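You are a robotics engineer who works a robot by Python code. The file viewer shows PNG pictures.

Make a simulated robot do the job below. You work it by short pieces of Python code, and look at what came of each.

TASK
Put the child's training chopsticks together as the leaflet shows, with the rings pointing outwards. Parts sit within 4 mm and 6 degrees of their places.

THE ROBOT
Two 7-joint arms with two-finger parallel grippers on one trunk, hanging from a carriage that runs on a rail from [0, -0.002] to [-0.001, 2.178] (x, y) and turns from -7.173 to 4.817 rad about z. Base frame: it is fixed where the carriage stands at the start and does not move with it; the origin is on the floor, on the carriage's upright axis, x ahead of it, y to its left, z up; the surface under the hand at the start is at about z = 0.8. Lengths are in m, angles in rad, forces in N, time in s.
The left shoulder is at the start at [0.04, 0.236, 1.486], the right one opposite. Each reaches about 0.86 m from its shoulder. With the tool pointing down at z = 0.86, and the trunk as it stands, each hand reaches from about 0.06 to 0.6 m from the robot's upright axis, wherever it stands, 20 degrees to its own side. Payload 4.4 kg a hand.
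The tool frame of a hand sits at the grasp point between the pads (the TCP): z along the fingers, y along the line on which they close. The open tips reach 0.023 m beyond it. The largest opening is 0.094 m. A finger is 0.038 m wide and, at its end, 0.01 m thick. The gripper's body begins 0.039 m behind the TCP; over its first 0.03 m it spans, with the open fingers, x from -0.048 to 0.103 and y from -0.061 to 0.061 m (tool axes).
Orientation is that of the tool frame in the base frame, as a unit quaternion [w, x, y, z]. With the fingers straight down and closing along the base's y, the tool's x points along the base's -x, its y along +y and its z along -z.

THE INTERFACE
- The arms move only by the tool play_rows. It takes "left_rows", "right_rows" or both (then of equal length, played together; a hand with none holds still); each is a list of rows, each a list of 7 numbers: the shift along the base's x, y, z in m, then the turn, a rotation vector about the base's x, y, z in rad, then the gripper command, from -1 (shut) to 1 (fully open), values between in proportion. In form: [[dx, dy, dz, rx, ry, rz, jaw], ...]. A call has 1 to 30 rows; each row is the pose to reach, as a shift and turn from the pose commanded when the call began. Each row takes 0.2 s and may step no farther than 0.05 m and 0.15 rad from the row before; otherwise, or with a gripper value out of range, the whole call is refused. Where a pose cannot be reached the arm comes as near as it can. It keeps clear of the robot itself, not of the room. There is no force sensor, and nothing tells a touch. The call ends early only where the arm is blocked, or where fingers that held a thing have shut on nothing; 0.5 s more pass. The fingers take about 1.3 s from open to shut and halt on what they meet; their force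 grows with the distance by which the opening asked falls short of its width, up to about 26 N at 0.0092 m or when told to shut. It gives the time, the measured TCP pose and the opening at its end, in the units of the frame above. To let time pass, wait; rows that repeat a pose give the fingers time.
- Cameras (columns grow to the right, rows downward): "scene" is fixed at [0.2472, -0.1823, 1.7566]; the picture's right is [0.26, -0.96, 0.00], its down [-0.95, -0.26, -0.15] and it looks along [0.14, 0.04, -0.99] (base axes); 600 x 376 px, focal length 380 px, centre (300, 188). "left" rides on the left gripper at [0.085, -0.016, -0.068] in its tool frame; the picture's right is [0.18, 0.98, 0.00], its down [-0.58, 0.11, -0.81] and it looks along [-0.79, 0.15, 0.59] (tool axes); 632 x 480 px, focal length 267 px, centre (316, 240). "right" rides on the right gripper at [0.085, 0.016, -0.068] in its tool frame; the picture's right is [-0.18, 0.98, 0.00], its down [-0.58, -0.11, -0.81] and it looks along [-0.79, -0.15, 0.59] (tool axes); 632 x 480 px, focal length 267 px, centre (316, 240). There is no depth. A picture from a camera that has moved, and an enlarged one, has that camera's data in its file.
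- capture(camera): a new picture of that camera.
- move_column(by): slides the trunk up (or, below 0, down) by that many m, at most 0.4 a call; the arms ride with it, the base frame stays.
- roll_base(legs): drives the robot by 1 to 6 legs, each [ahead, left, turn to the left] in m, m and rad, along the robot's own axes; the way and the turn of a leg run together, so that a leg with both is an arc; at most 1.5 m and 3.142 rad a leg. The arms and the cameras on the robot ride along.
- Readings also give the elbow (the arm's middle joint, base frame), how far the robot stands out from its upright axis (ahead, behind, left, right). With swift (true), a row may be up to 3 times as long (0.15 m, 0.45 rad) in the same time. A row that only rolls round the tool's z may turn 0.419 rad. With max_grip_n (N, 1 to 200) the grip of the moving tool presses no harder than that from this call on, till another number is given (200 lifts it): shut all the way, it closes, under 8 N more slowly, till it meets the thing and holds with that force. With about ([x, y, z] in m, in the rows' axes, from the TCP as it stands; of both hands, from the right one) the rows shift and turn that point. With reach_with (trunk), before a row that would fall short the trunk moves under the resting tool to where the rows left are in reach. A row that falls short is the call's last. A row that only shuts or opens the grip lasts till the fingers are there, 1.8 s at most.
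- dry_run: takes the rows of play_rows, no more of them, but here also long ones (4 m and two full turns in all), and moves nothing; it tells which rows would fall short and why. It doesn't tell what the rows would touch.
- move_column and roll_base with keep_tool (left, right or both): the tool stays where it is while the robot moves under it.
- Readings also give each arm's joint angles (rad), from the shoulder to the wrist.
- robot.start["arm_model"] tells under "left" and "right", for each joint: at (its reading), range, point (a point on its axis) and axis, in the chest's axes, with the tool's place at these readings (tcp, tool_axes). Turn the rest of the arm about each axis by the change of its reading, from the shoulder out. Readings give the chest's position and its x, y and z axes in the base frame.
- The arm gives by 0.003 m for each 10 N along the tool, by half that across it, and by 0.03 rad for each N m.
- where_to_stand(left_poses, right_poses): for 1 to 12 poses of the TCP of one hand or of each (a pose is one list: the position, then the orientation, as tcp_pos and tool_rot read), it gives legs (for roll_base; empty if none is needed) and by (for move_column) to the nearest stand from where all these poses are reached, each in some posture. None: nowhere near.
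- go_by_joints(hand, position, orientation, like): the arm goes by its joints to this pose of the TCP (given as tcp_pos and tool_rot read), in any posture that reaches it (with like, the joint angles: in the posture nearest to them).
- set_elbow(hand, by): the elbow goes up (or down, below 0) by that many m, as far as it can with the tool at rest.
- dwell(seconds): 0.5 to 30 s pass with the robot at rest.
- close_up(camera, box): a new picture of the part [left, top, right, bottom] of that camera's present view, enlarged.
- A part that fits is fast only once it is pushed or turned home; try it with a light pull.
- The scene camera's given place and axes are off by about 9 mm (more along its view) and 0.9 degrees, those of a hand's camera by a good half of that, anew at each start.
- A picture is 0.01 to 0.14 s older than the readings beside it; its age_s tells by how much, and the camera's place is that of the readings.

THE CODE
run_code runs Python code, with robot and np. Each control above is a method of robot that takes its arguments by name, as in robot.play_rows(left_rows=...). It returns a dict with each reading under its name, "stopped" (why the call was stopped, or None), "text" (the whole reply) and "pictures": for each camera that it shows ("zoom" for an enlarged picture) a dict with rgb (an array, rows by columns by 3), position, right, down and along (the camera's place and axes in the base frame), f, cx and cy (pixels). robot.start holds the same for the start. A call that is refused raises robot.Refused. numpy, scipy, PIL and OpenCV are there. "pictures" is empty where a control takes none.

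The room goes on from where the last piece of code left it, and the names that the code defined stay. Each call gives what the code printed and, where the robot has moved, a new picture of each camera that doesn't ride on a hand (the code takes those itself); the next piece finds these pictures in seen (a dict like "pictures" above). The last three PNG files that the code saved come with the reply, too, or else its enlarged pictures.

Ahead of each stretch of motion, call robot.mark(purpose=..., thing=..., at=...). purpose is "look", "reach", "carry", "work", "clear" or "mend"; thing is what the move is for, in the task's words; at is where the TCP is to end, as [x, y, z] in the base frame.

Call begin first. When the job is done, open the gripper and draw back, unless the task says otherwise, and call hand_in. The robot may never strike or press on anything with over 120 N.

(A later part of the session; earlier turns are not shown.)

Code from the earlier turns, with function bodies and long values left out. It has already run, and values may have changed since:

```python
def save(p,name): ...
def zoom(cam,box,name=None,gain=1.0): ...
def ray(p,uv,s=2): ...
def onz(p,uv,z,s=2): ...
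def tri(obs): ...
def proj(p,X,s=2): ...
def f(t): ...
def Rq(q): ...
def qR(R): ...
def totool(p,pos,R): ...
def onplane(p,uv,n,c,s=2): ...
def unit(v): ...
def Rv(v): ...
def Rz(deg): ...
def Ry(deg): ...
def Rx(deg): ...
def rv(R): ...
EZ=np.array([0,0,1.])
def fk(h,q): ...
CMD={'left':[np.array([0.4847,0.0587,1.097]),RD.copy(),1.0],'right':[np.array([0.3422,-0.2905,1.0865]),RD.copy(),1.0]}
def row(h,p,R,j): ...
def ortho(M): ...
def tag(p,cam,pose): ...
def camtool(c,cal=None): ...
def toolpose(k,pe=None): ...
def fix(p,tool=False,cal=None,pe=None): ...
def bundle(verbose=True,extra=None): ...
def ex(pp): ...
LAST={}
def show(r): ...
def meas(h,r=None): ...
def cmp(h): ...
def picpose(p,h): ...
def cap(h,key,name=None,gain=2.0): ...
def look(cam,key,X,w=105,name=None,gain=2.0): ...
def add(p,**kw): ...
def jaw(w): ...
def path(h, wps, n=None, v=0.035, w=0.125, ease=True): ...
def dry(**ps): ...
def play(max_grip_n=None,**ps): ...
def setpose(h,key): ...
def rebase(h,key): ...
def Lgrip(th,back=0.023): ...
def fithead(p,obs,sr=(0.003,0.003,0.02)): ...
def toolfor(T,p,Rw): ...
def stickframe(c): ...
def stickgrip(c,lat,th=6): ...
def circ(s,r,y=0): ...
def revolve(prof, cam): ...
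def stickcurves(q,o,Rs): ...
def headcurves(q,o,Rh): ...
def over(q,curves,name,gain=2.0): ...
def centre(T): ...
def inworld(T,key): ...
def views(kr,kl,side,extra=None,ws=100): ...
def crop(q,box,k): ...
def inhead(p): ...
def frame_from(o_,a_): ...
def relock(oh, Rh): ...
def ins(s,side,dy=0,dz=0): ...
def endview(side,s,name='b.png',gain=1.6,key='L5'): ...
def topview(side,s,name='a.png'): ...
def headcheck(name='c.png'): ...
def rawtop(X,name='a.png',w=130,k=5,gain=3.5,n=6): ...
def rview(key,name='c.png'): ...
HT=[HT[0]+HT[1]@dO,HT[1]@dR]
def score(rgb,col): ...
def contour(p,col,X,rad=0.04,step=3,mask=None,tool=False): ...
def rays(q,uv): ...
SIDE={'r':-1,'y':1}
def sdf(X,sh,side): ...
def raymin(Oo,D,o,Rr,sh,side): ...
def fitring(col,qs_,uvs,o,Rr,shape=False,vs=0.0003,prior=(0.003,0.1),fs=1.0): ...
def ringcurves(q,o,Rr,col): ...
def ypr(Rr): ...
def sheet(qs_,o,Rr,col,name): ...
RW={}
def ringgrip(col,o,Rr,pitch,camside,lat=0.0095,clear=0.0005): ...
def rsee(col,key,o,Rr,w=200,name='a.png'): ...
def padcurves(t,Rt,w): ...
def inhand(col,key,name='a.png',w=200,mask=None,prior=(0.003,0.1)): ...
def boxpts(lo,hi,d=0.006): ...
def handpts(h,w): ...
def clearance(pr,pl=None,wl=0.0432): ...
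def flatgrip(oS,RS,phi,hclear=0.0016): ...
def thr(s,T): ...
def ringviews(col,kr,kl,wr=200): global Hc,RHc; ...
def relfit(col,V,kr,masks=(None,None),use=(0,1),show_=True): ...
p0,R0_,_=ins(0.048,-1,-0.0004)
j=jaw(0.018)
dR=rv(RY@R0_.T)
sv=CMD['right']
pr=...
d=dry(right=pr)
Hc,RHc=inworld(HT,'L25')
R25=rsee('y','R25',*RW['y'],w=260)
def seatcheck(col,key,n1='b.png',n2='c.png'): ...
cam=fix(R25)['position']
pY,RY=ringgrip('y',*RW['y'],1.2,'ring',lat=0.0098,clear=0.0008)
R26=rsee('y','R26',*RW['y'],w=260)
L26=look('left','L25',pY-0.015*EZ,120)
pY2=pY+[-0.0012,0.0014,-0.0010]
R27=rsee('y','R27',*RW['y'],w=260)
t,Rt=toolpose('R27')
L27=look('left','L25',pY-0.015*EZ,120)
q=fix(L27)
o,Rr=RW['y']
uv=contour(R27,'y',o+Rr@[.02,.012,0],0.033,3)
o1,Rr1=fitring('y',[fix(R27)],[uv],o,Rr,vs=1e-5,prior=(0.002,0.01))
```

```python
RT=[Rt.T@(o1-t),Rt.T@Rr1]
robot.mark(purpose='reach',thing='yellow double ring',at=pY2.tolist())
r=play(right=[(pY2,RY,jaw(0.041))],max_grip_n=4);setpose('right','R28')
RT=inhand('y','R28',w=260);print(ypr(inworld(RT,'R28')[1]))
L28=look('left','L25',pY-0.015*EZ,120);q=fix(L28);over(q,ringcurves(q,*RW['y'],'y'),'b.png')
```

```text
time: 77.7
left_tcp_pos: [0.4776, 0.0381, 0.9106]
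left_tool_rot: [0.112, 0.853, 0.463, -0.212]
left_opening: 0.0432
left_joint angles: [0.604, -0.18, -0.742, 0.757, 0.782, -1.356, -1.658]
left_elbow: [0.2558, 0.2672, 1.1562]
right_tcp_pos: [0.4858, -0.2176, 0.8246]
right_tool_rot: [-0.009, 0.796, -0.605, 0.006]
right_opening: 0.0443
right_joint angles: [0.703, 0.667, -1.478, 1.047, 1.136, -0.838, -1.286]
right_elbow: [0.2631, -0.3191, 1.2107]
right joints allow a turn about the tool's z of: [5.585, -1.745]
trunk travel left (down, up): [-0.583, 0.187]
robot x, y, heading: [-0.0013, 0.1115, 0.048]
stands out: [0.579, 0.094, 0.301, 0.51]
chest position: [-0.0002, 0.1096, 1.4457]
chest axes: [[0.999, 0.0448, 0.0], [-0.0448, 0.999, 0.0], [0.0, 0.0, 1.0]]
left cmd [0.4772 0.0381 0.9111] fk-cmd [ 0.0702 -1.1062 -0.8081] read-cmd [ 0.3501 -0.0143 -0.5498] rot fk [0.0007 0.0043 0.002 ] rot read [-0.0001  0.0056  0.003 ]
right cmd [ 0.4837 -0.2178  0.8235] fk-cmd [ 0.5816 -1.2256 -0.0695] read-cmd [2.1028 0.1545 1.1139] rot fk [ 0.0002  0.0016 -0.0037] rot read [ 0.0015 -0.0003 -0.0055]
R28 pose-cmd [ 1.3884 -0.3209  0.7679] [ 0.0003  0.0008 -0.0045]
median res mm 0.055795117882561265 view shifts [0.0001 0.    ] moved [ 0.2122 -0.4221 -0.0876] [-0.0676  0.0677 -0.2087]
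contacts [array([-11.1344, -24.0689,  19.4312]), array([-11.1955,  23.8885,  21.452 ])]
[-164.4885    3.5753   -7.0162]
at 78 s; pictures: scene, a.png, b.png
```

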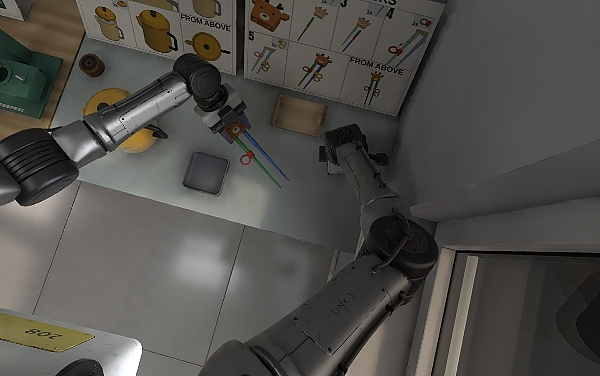

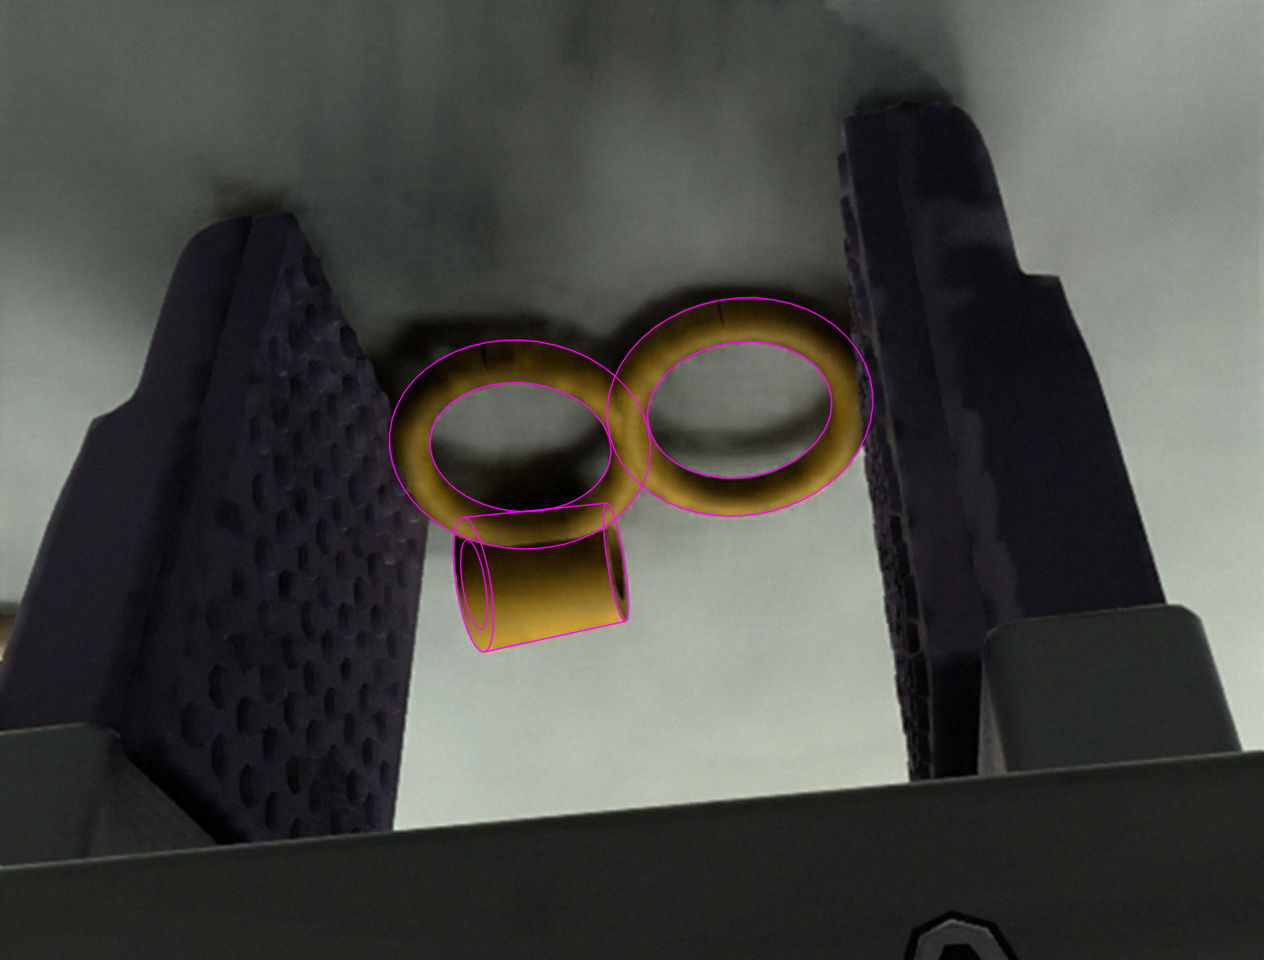

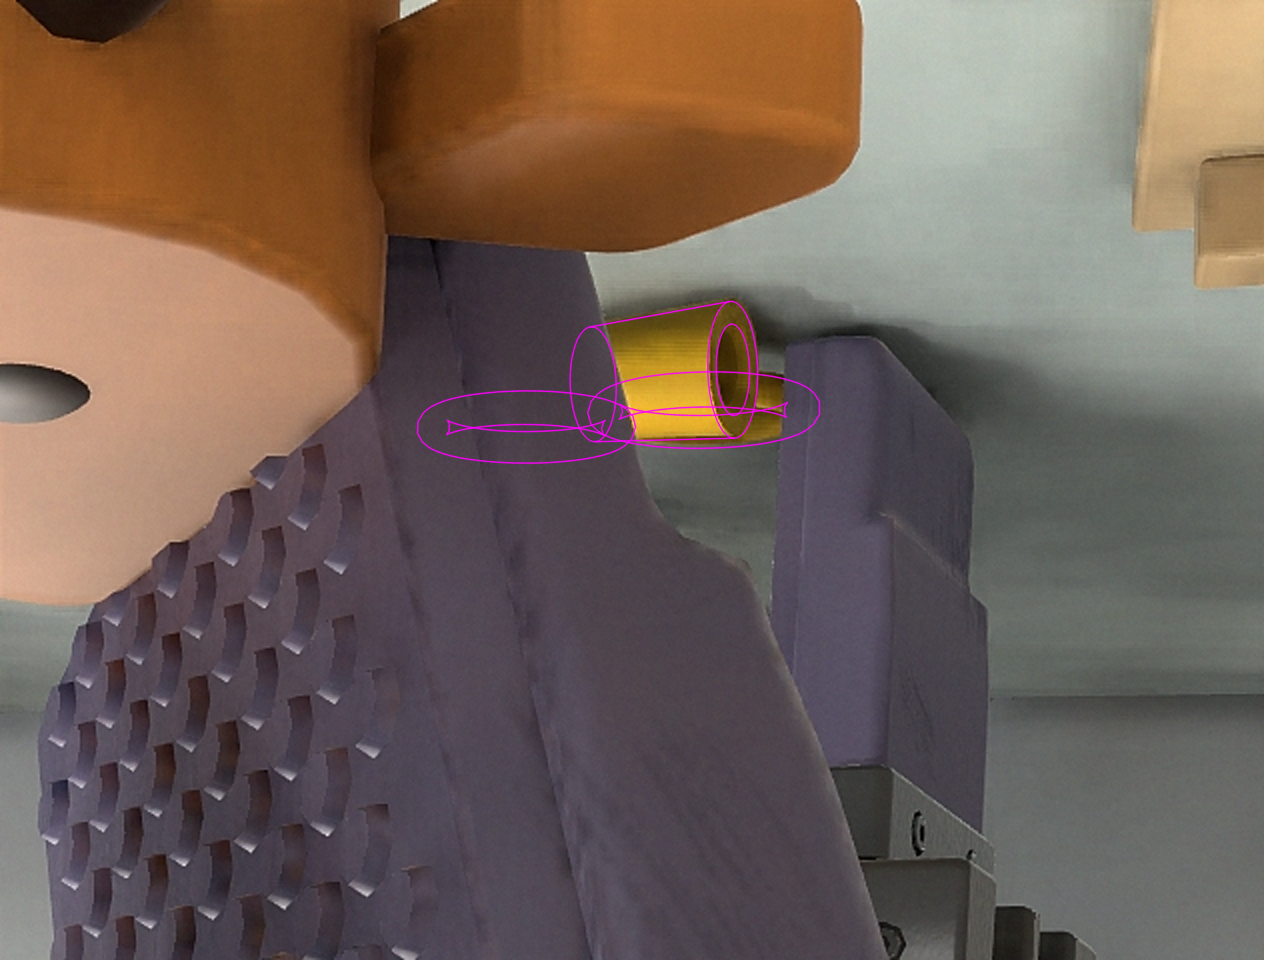

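```python
JY=jaw(0.041);rebase('right','R28');c=CMD['right']
def thr(s,T,dy=0,dz=0): return (*toolfor(T,Hc+RHc@[s,0.013+dy,dz],RHc),JY)
robot.mark(purpose='carry',thing='yellow double ring',at=thr(0.048,RT)[0].tolist())
r=play(right=[(c[0]+[0,0,0.003],c[1],JY),(c[0]+[0,0.001,0.008],c[1],JY),(c[0]+[-0.001,0.002,0.012],c[1],JY)]);setpose('right','R29')
RT=inhand('y','R29',w=260);print(ypr(inworld(RT,'R29')[1]))
c=CMD['right'];pe,Re,_=thr(0.2,RT)
pr=path('right',[(np.array([0.44,-0.2,0.885]),Rv(0.55*rv(Re@c[1].T))@c[1],JY),thr(0.198,RT,0.006),thr(0.184,RT)],v=0.018,w=0.09);print(len(pr),dry(right=pr));clearance(pr+[thr(s,RT) for s in(.16,.1,.07,.048,.046)])
```

```text
time: 78.7
left_tcp_pos: [0.4775, 0.038, 0.9106]
left_tool_rot: [0.112, 0.854, 0.462, -0.212]
left_opening: 0.0432
left_joint angles: [0.604, -0.18, -0.742, 0.756, 0.782, -1.356, -1.658]
left_elbow: [0.2558, 0.2672, 1.1562]
right_tcp_pos: [0.4836, -0.2167, 0.8364]
right_tool_rot: [-0.009, 0.796, -0.605, 0.006]
right_opening: 0.0443
right_joint angles: [0.714, 0.693, -1.478, 1.107, 1.117, -0.862, -1.25]
right_elbow: [0.2644, -0.3295, 1.2143]
right joints allow a turn about the tool's z of: [5.76, -1.745]
trunk travel left (down, up): [-0.583, 0.187]
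robot x, y, heading: [-0.0013, 0.1115, 0.048]
stands out: [0.579, 0.094, 0.301, 0.519]
chest position: [-0.0002, 0.1095, 1.4457]
chest axes: [[0.999, 0.0447, -0.0001], [-0.0447, 0.999, -0.0001], [0.0001, 0.0001, 1.0]]
left cmd [0.4772 0.0381 0.9111] fk-cmd [-0.113  -1.1    -1.1497] read-cmd [ 0.2501 -0.1143 -0.5498] rot fk [0.0012 0.0052 0.0022] rot read [-0.0003  0.005   0.0004]
right cmd [ 0.4841 -0.2161  0.8363] fk-cmd [ 0.2839 -0.688  -0.7811] read-cmd [-0.4856 -0.6246  0.1461] rot fk [-0.0008 -0.0008  0.0014] rot read [ 0.0012 -0.001  -0.001 ]
R29 pose-cmd [-0.1528 -0.6385 -0.5814] [-0.0017 -0.0008  0.0001]
median res mm 0.04405023565932498 view shifts [0.0001 0.    ] moved [-0.2026 -0.0718  0.0712] [-0.1409  0.2336 -0.1275]
contacts [array([-11.3343, -24.1031,  19.5355]), array([-11.5254,  23.846 ,  21.7372])]
[-164.6321    3.8101   -7.0612]
11 every row is in reach
mm to left hand / sticks / table / sill plane
[[162 159 158 154 150 149 153 161 164 155 149 125  65  35  13  11]
 [ 78  70  63  59  56  53  48  34  25  15   9   7   7   7   7   7]
 [ 17  27  38  48  57  65  73  80  83  83  83  83  83  83  83  83]
 [-32 -28 -22 -15  -8   0   9  19  31  44  50  70 121 146 165 166]]
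at 79 s; pictures: scene, a.png
```

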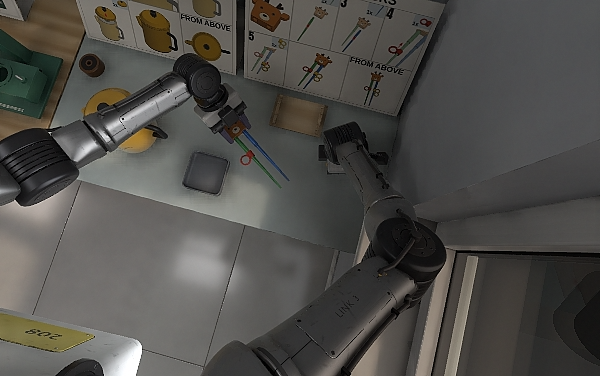

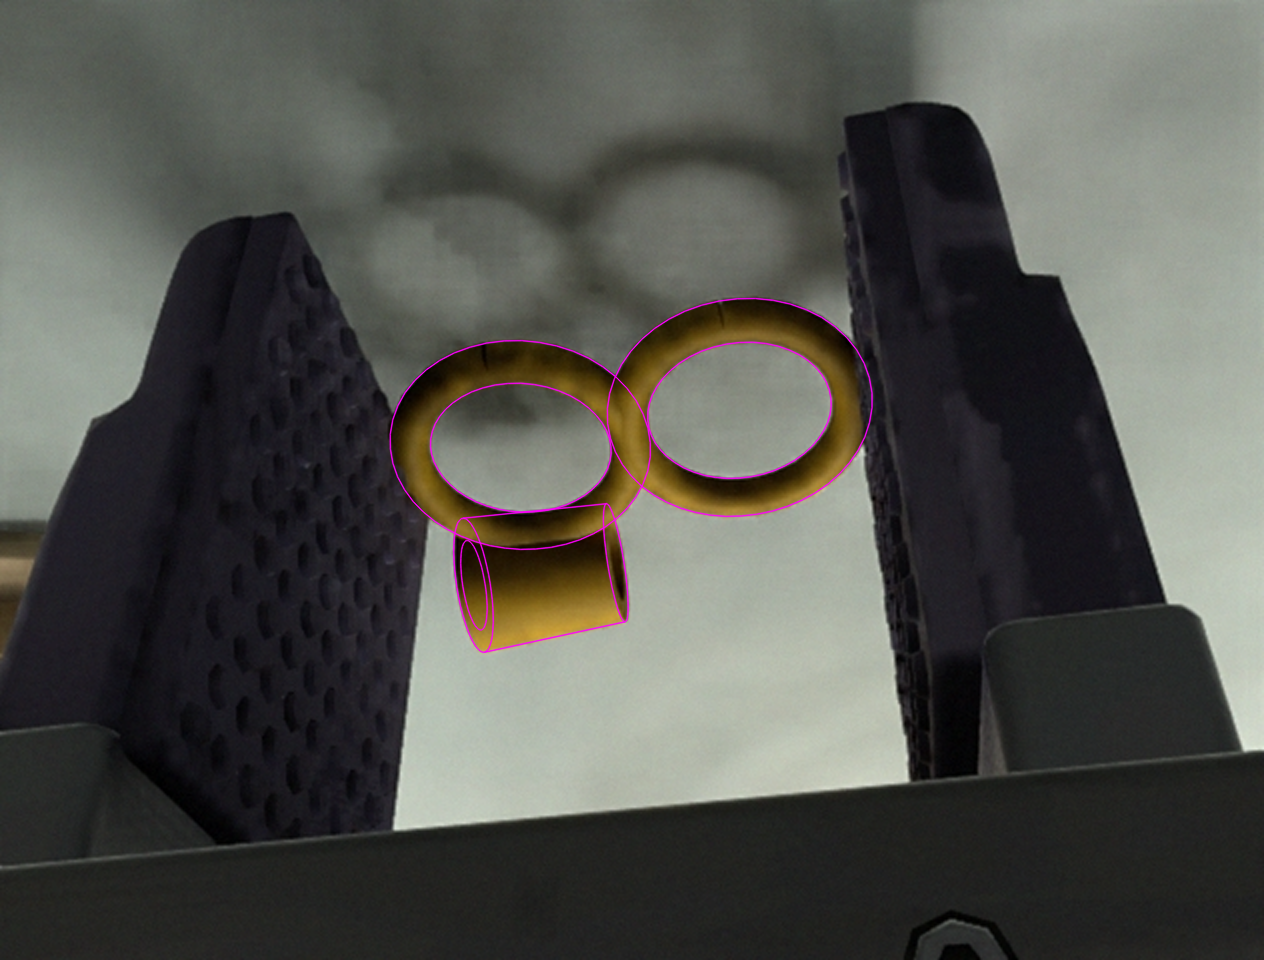

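```python
robot.mark(purpose='carry',thing='yellow double ring',at=thr(0.048,RT)[0].tolist())
r=robot.set_elbow(hand='right',by=-0.075);show(r);cmp('right');setpose('right','R30')
RT=inhand('y','R30',w=260)
```

```text
time: 80.5
left_tcp_pos: [0.4777, 0.0379, 0.9107]
left_tool_rot: [0.112, 0.854, 0.462, -0.212]
left_opening: 0.0432
left_joint angles: [0.604, -0.18, -0.742, 0.754, 0.782, -1.354, -1.66]
left_elbow: [0.2572, 0.2698, 1.1611]
right_tcp_pos: [0.484, -0.2165, 0.8366]
right_tool_rot: [-0.009, 0.796, -0.605, 0.006]
right_opening: 0.0443
right_joint angles: [0.372, 0.545, -0.705, 1.105, 0.714, -1.148, -1.51]
right_elbow: [0.1998, -0.2944, 1.1479]
trunk travel left (down, up): [-0.583, 0.187]
robot x, y, heading: [-0.0013, 0.1115, 0.048]
stands out: [0.579, 0.094, 0.301, 0.492]
chest position: [-0.0001, 0.1095, 1.4461]
chest axes: [[0.999, 0.0447, 0.0001], [-0.0447, 0.999, -0.0001], [-0.0001, 0.0001, 1.0]]
right cmd [ 0.4841 -0.2161  0.8363] fk-cmd [ 1.166  -0.2574 -0.2447] read-cmd [-0.0856 -0.4246  0.3461] rot fk [ 0.0007 -0.0017  0.0009] rot read [ 0.0012 -0.001  -0.001 ]
R30 pose-cmd [ 0.4169 -0.3585 -0.2965] [-0.0009 -0.0012  0.0002]
median res mm 0.041767470849334826 view shifts [0.0001 0.    ] moved [ 0.0288  0.023  -0.0238] [ 0.0521 -0.0302  0.0207]
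contacts [array([-11.3048, -24.0859,  19.4971]), array([-11.4755,  23.8644,  21.6759])]
at 80 s; pictures: scene, a.png
```

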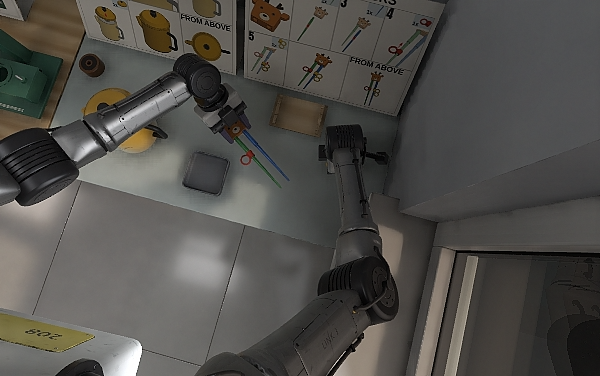

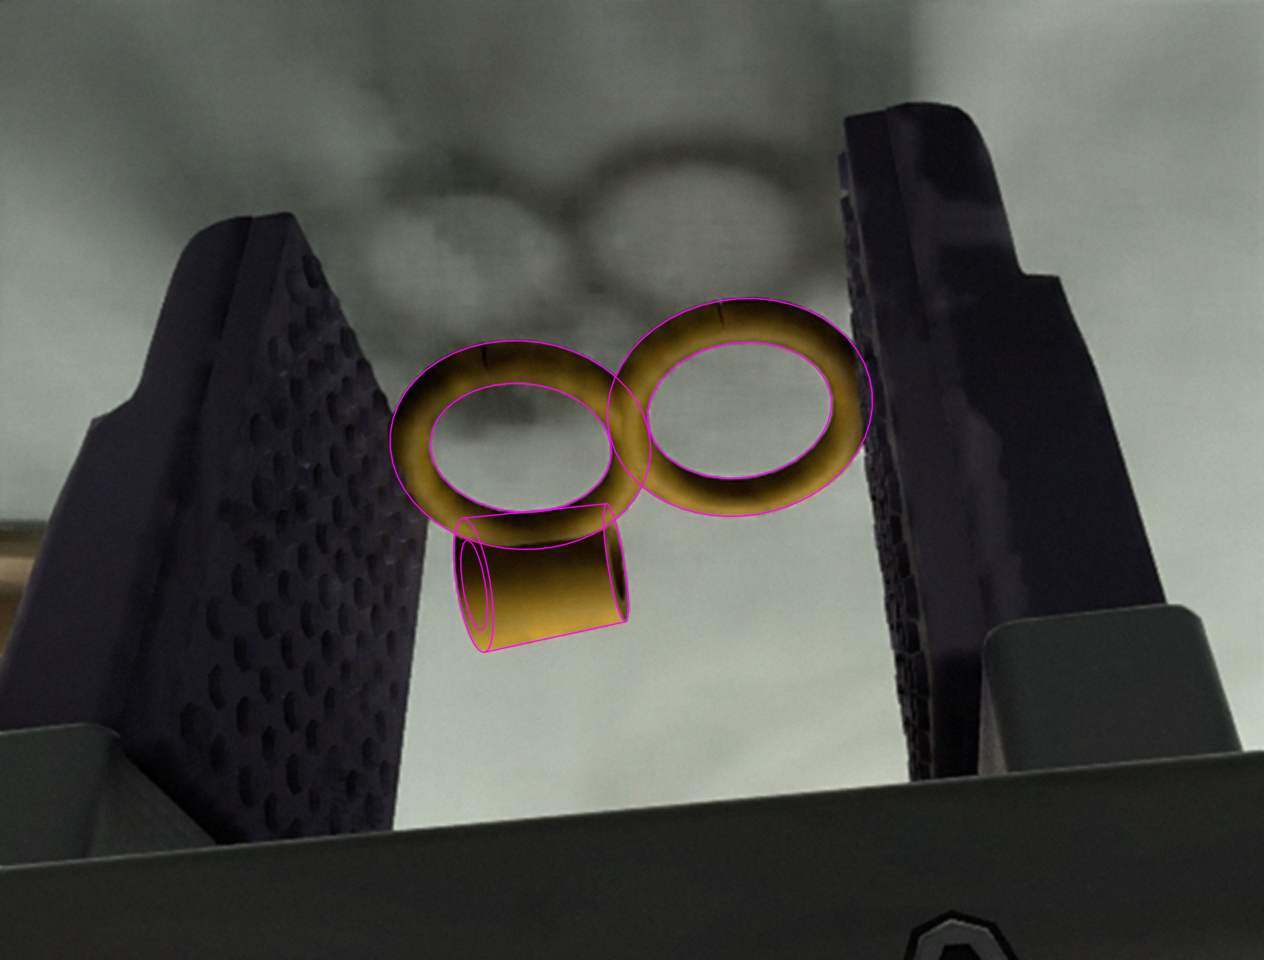

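```python
rebase('right','R30');c=CMD['right']
pr=path('right',[(np.array([0.44,-0.2,0.885]),Rv(0.55*rv(Re@c[1].T))@c[1],JY),thr(0.196,RT,0.006),thr(0.176,RT)],v=0.018,w=0.09);d=dry(right=pr);print(d);assert d=='every row is in reach'
robot.mark(purpose='carry',thing='yellow double ring',at=thr(0.048,RT)[0].tolist())
r=play(right=pr);setpose('right','R31');V=ringviews('y','R31','L25',300)
```

```text
every row is in reach
time: 83.3
left_tcp_pos: [0.4775, 0.0379, 0.9106]
left_tool_rot: [0.112, 0.854, 0.462, -0.212]
left_opening: 0.0432
left_joint angles: [0.604, -0.18, -0.742, 0.754, 0.782, -1.354, -1.66]
left_elbow: [0.2605, 0.2677, 1.1596]
right_tcp_pos: [0.395, -0.162, 0.9084]
right_tool_rot: [0.04, 0.957, -0.283, 0.05]
right_opening: 0.0443
right_joint angles: [0.265, 0.752, -0.904, 1.726, 0.557, -1.354, -1.726]
right_elbow: [0.1555, -0.3569, 1.17]
right joints allow a turn about the tool's z of: [4.189, -2.094]
trunk travel left (down, up): [-0.583, 0.187]
robot x, y, heading: [-0.0013, 0.1115, 0.048]
stands out: [0.579, 0.094, 0.301, 0.556]
chest position: [-0.0002, 0.1095, 1.4463]
chest axes: [[0.999, 0.0447, -0.0001], [-0.0447, 0.999, -0.0001], [0.0001, 0.0001, 1.0]]
left cmd [0.4772 0.0381 0.9111] fk-cmd [-0.077  -0.8374 -1.1688] read-cmd [ 0.2501 -0.2143 -0.5498] rot fk [0.0011 0.0043 0.0019] rot read [-0.0003  0.005   0.0004]
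right cmd [ 0.3953 -0.1623  0.9091] fk-cmd [-0.3168  0.0417 -1.0636] read-cmd [-0.296   0.2994 -0.6617] rot fk [-0.0009  0.0017 -0.0034] rot read [-0.0006  0.0006 -0.0028]
R31 pose-cmd [-0.5954  0.5266 -0.5176] [-0.0007  0.0011 -0.0022]
ring in head frame [175.8463  12.2501  -0.5306] [-0.129  -0.068  -0.0312]
at 83 s; pictures: scene, a.png, b.png, c.png
```

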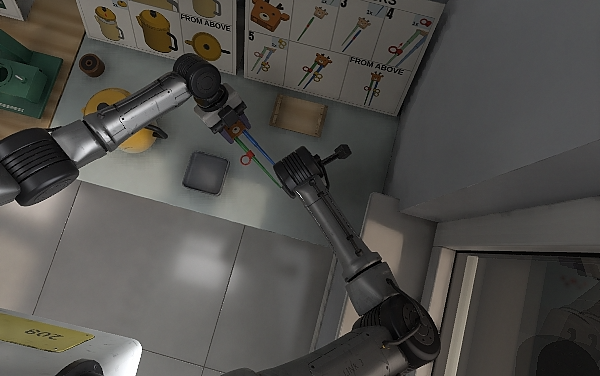

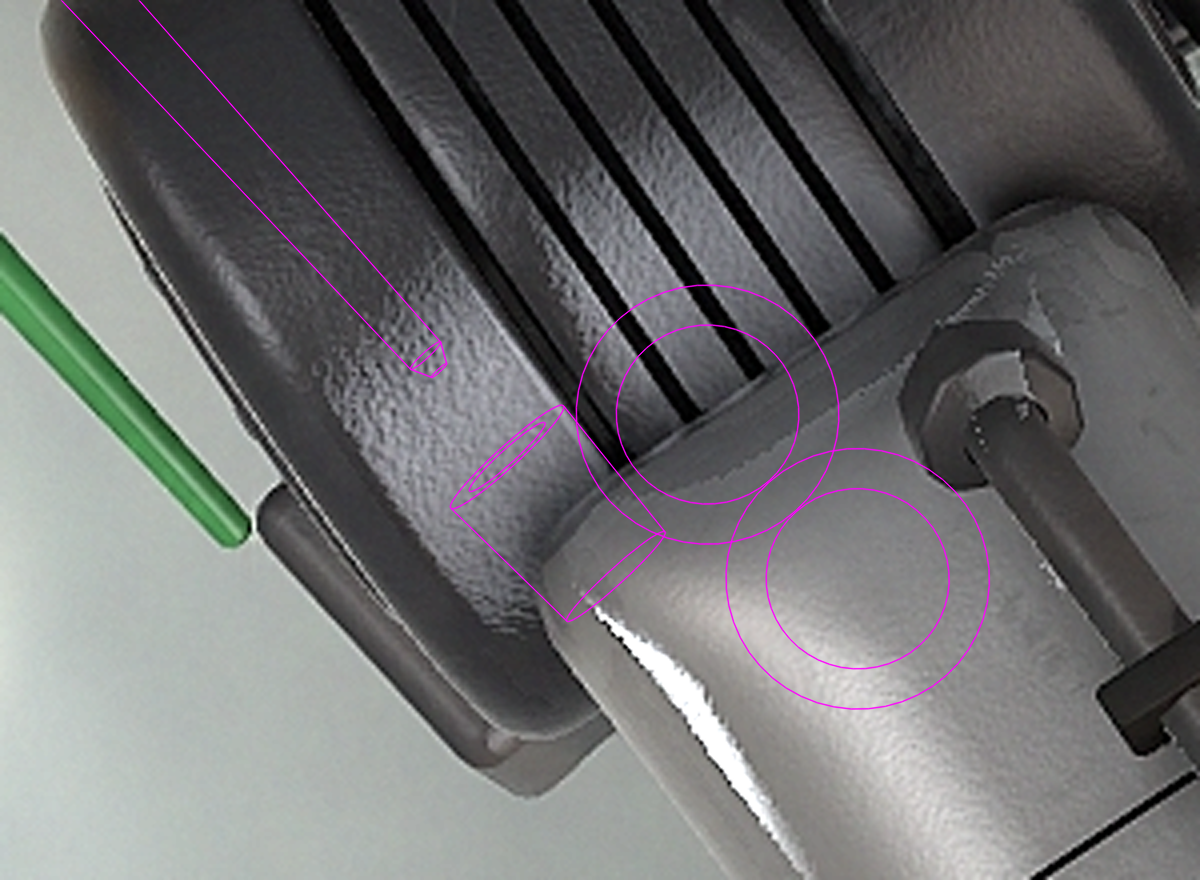

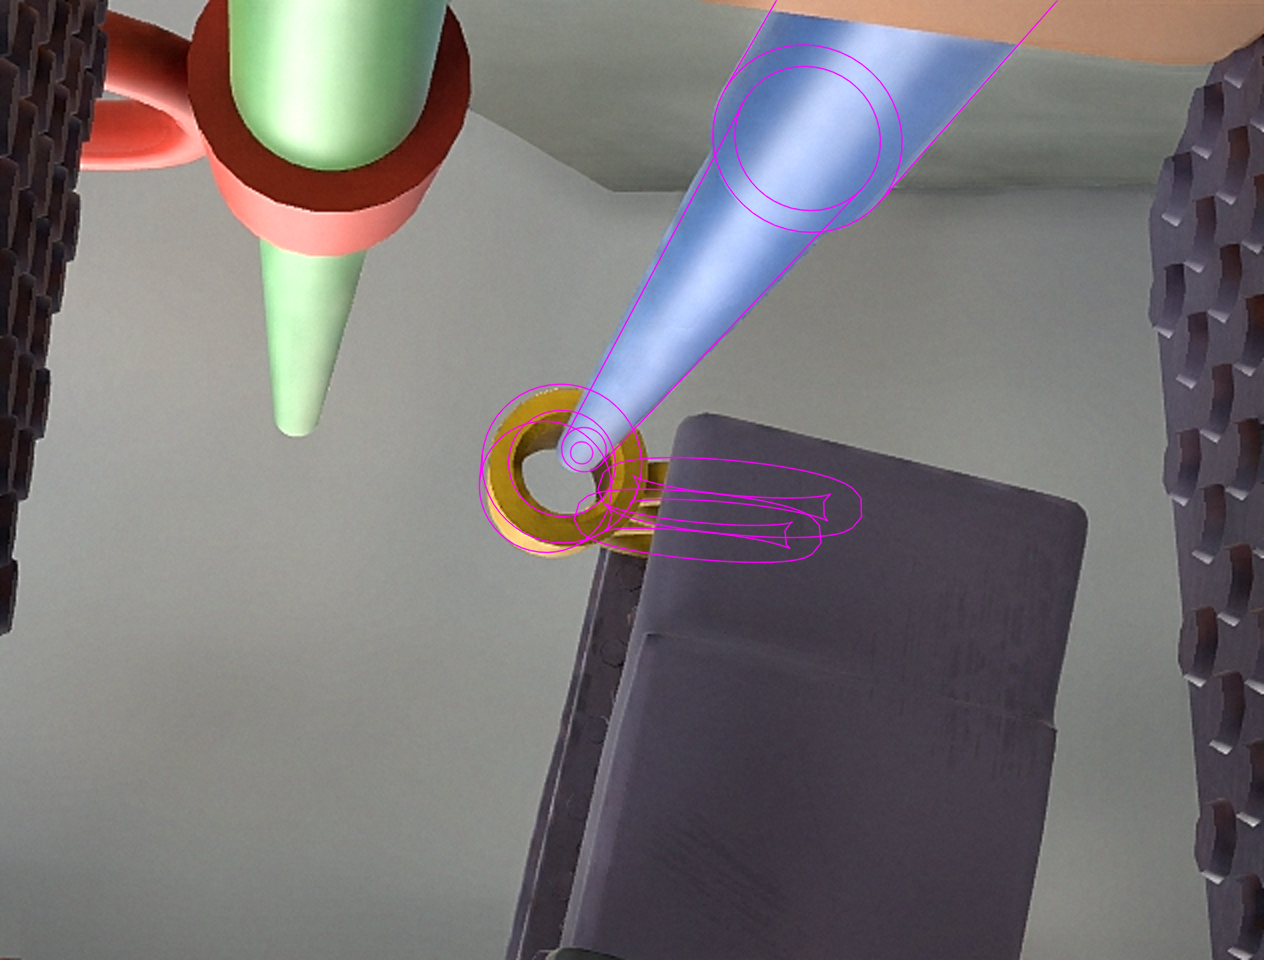

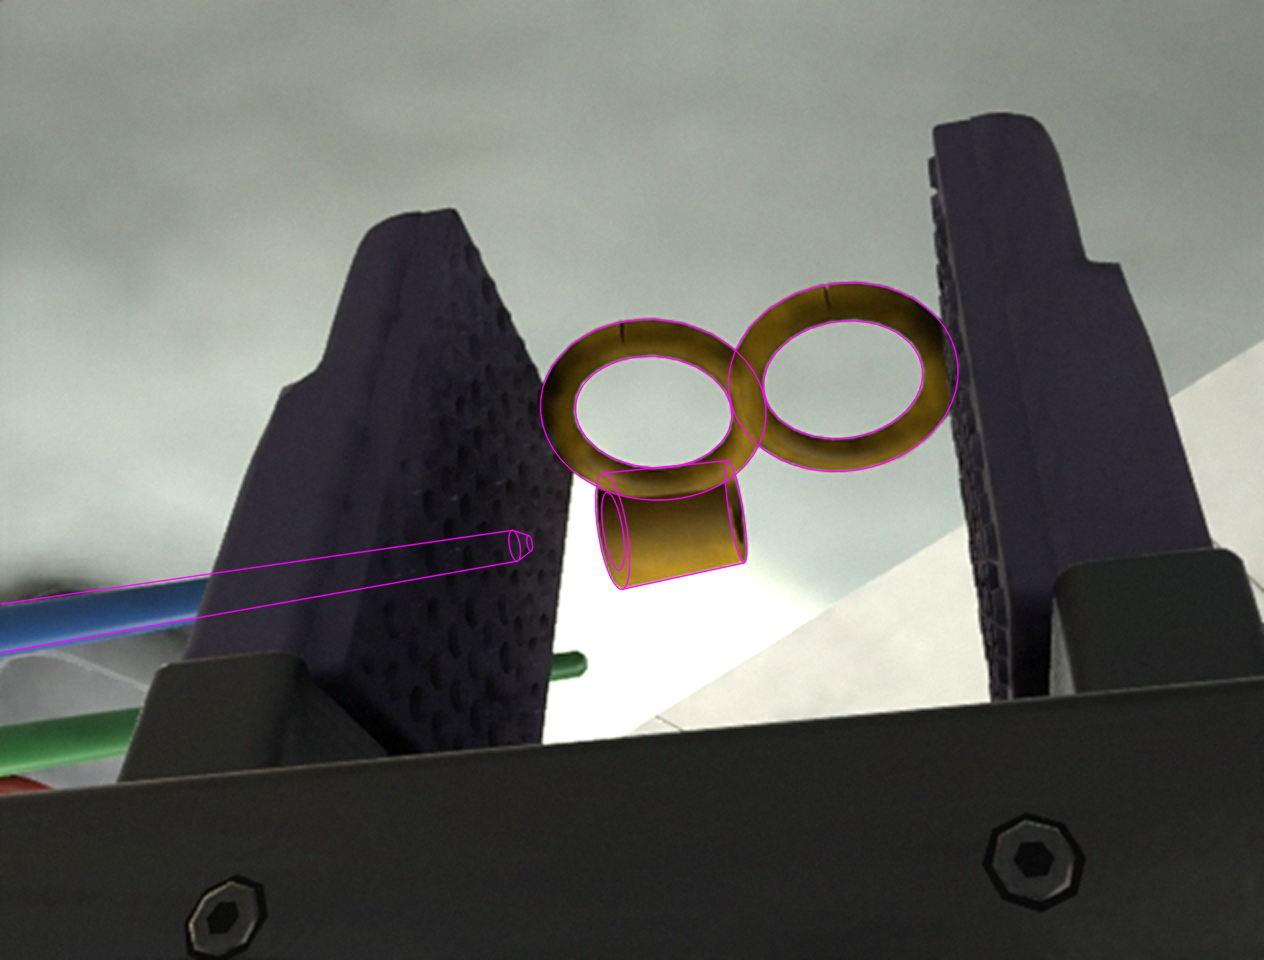

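```python
o,Rr=inworld(RT,'R31');STc=relock(np.array([0.1758,0.01295,-0.0001]),RHc.T@Rr)
def insy(s,dy=0,dz=0,j=None): return (*ins(s,1,dy,dz)[:2],JY if j is None else j)
robot.mark(purpose='work',thing='yellow double ring',at=insy(0.048)[0].tolist())
pr=[insy(s) for s in(0.173,0.167,0.159,0.149,0.137,0.124,0.112,0.103,0.098)];print(dry(right=pr))
r=play(right=pr);setpose('right','R32');V=ringviews('y','R32','L25',300)
```

```text
every row is in reach
time: 85.5
left_tcp_pos: [0.4775, 0.0381, 0.9106]
left_tool_rot: [0.112, 0.854, 0.462, -0.212]
left_opening: 0.0432
left_joint angles: [0.604, -0.18, -0.742, 0.754, 0.782, -1.354, -1.66]
left_elbow: [0.2605, 0.2677, 1.1596]
right_tcp_pos: [0.4367, -0.0967, 0.9087]
right_tool_rot: [0.04, 0.958, -0.279, 0.05]
right_opening: 0.0443
right_joint angles: [0.382, 0.579, -0.946, 1.604, 0.527, -1.429, -1.726]
right_elbow: [0.1992, -0.2983, 1.1489]
right joints allow a turn about the tool's z of: [3.84, -2.094]
trunk travel left (down, up): [-0.583, 0.187]
robot x, y, heading: [-0.0013, 0.1115, 0.048]
stands out: [0.579, 0.094, 0.301, 0.502]
chest position: [-0.0002, 0.1096, 1.4463]
chest axes: [[0.999, 0.0448, 0.0], [-0.0448, 0.999, 0.0], [0.0, 0.0, 1.0]]
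left cmd [0.4772 0.0381 0.9111] fk-cmd [-0.0174 -0.6349 -1.1295] read-cmd [ 0.2501 -0.0143 -0.5498] rot fk [0.0012 0.0042 0.002 ] rot read [-0.0003  0.005   0.0004]
right cmd [ 0.4376 -0.097   0.909 ] fk-cmd [-0.1432  1.0757  0.5959] read-cmd [-0.8788  0.2527 -0.3022] rot fk [-0.0004  0.0007  0.0036] rot read [-0.0017  0.0021  0.0031]
R32 pose-cmd [-0.6164  0.6472  0.4409] [-0.0011  0.0021  0.0033]
ring in head frame [98.1239 12.0876  0.5261] [ 0.3182 -0.0515 -0.0366]
at 85 s; pictures: scene, a.png, b.png, c.png
```

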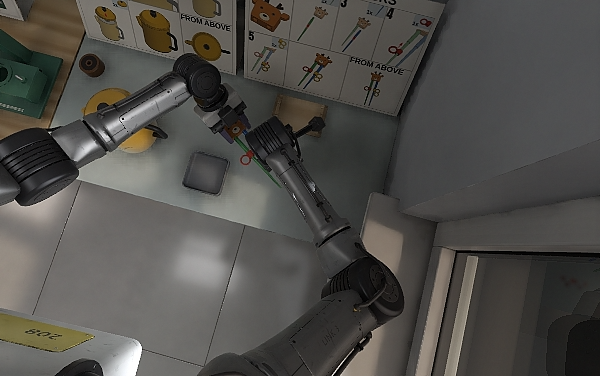

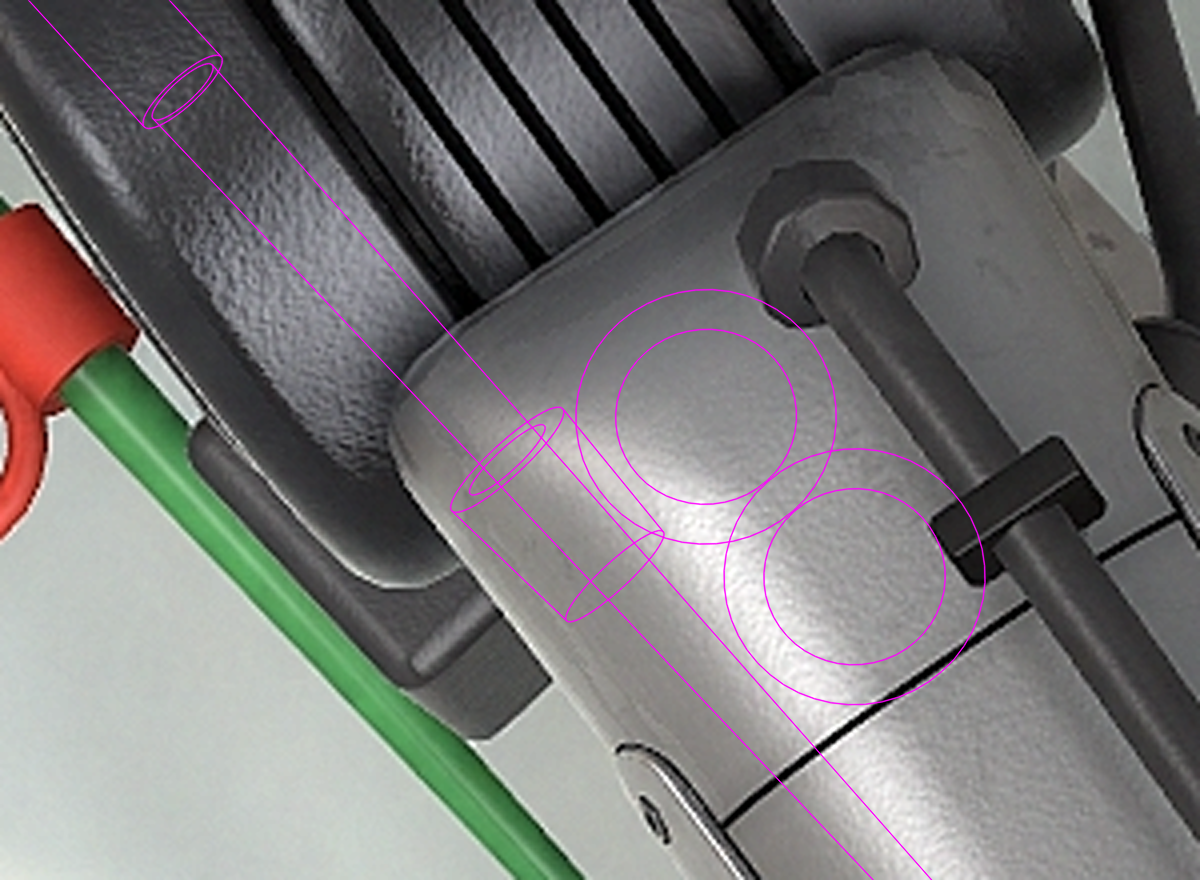

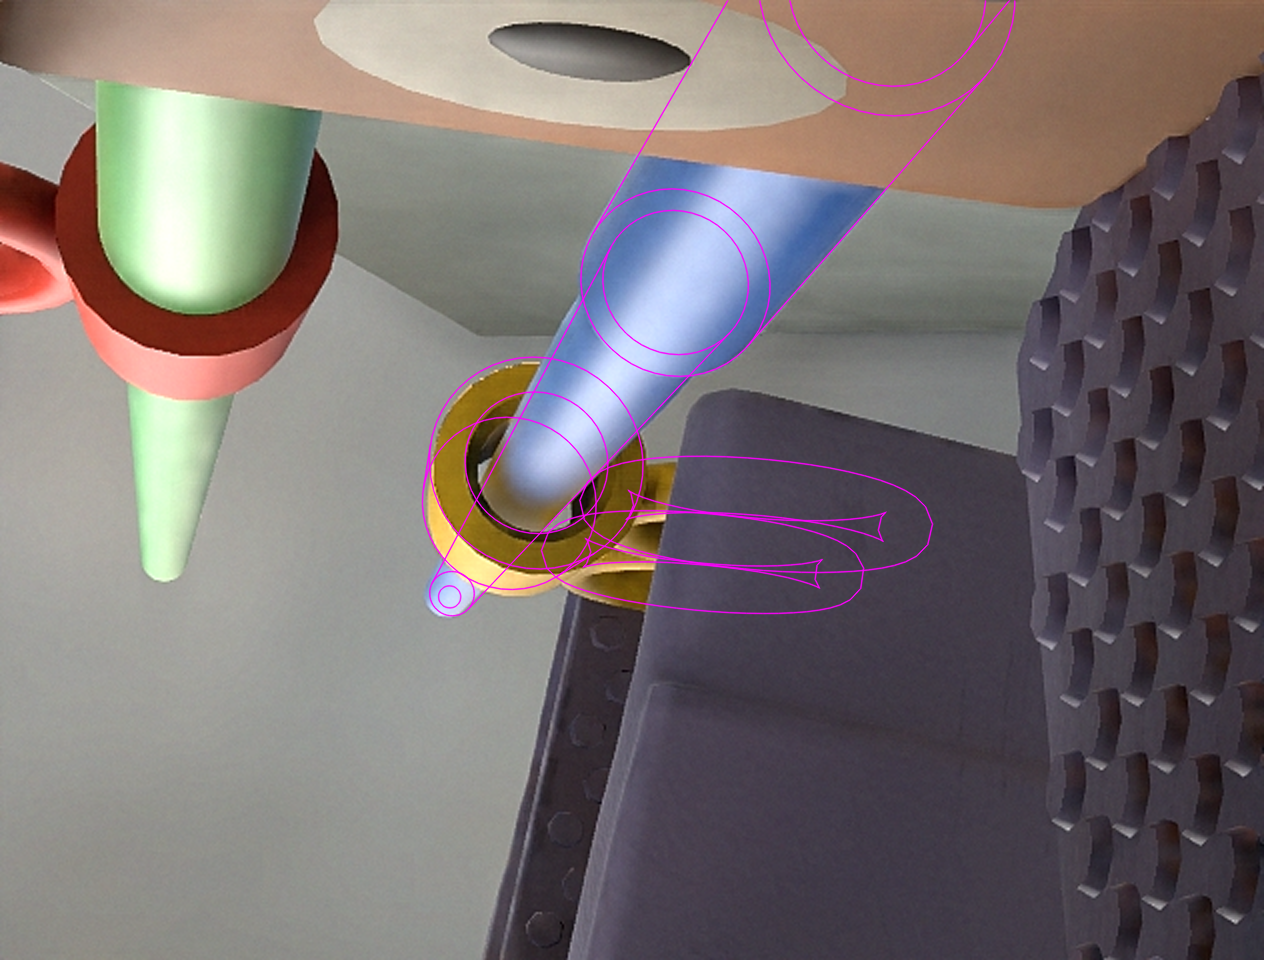

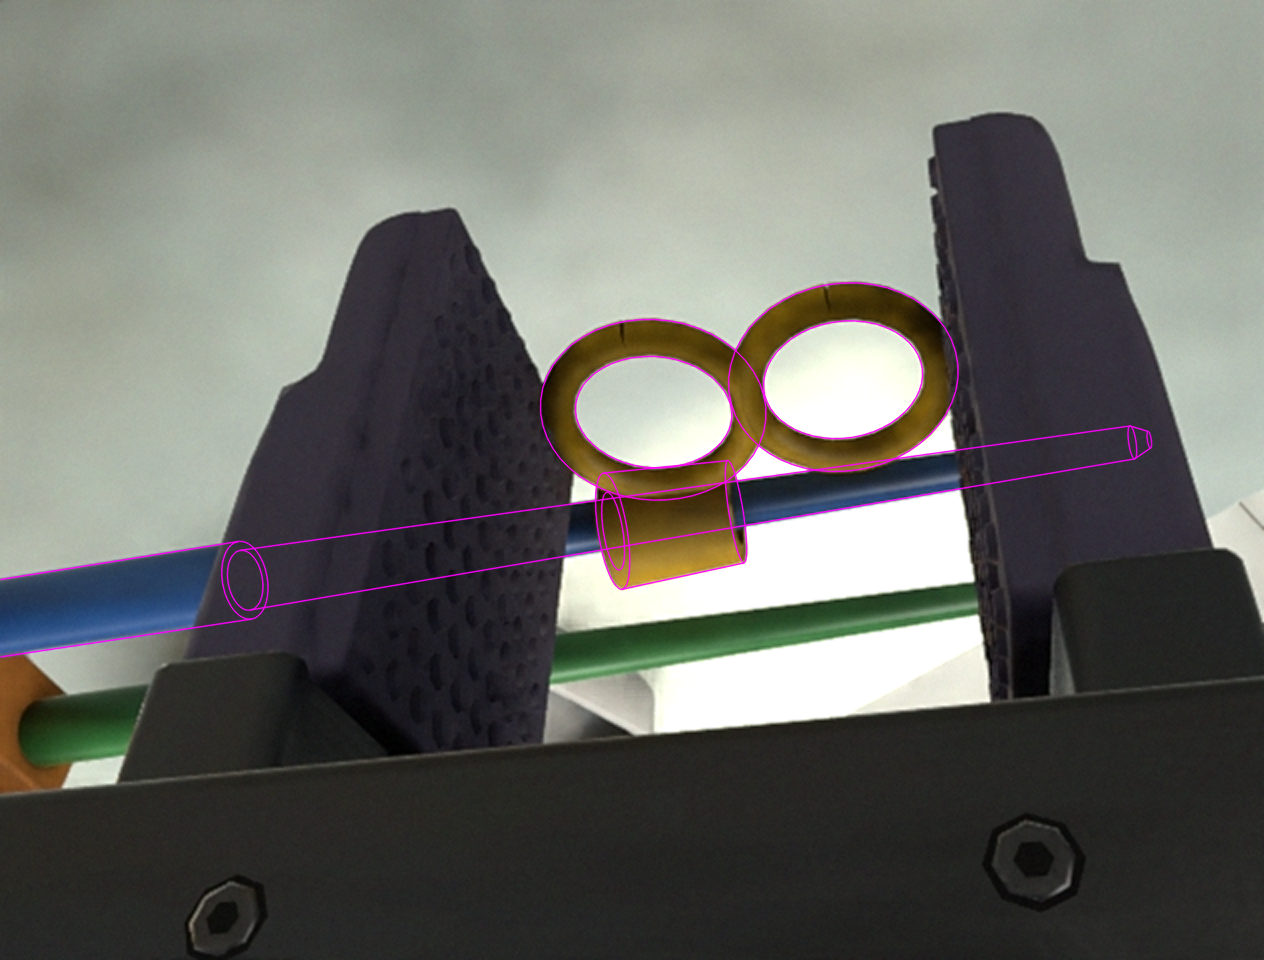

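```python
import inspect
p0,R0,_=insy(0.098)
print('cmd - insy(0.098) in head frame',RHc.T@(CMD['right'][0]-p0)*1e3, rv(CMD['right'][1]@R0.T))
print(Hc,ypr(RHc))
pr=path('right',[insy(0.088,0.0003,-0.0006),insy(0.058,0.0004,-0.0008)],v=0.008)
print(len(pr));print(dry(right=pr));clearance(pr)
```

```text
cmd - insy(0.098) in head frame [0. 0. 0.] [-0.  0.  0.]
[0.4686 0.0238 0.8871] [-122.843    -0.11     -0.2697]
6
every row is in reach
mm to left hand / sticks / table / sill plane
[[ 59  51  43  36  28  23]
 [  7   7   7   7   7   7]
 [ 83  82  82  82  82  82]
 [126 132 139 146 152 156]]
at 85 s; pictures: scene
```

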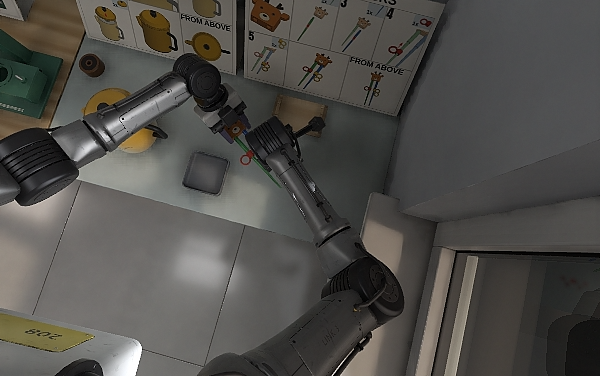

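```python
robot.mark(purpose='carry',thing='yellow double ring',at=list(map(float,pr[-1][0])))
play(right=pr)
setpose('right','R33');setpose('left','L26')
Hc0,RHc0=Hc.copy(),RHc.copy()
ringviews('y','R33','L26',260)
print('head moved',RHc0.T@(Hc-Hc0)*1e3,ypr(RHc0.T@RHc))
Hc,RHc=Hc0.copy(),RHc0.copy()
```

```text
time: 87.0
left_tcp_pos: [0.4777, 0.0381, 0.9106]
left_tool_rot: [0.111, 0.854, 0.463, -0.211]
left_opening: 0.0432
left_joint angles: [0.604, -0.18, -0.742, 0.754, 0.782, -1.353, -1.658]
left_elbow: [0.2605, 0.2677, 1.1596]
right_tcp_pos: [0.4596, -0.0623, 0.9072]
right_tool_rot: [0.039, 0.958, -0.279, 0.049]
right_opening: 0.0443
right_joint angles: [0.44, 0.487, -0.965, 1.508, 0.515, -1.443, -1.733]
right_elbow: [0.218, -0.2683, 1.1441]
right joints allow a turn about the tool's z of: [3.665, -1.92]
trunk travel left (down, up): [-0.583, 0.187]
robot x, y, heading: [-0.0013, 0.1115, 0.048]
stands out: [0.579, 0.094, 0.301, 0.471]
chest position: [-0.0002, 0.1096, 1.4463]
chest axes: [[0.999, 0.0447, -0.0001], [-0.0447, 0.999, 0.0], [0.0001, 0.0, 1.0]]
left cmd [0.4772 0.0381 0.9111] fk-cmd [ 0.0639 -0.7613 -1.1845] read-cmd [ 0.4501 -0.0143 -0.5498] rot fk [0.0013 0.0043 0.0041] rot read [0.0028 0.0044 0.0019]
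right cmd [ 0.4596 -0.0636  0.9081] fk-cmd [ 0.5467 -0.3694 -0.6079] read-cmd [-0.0044  1.2625 -0.9235] rot fk [-0.0021  0.0021  0.0053] rot read [0.0008 0.0034 0.0032]
R33 pose-cmd [-0.0867  0.3275 -0.3698] [-0.0014  0.0029  0.0045]
L26 pose-cmd [ 0.758  -0.1608 -0.9994] [0.0016 0.0043 0.0042]
ring in head frame [58.2806 12.8821 -0.9933] [ 0.2994 -0.1449 -0.0782]
head moved [-0.1107  0.1059 -0.0359] [0.0855 0.0537 0.0108]
at 87 s; pictures: scene, a.png, b.png, c.png
```

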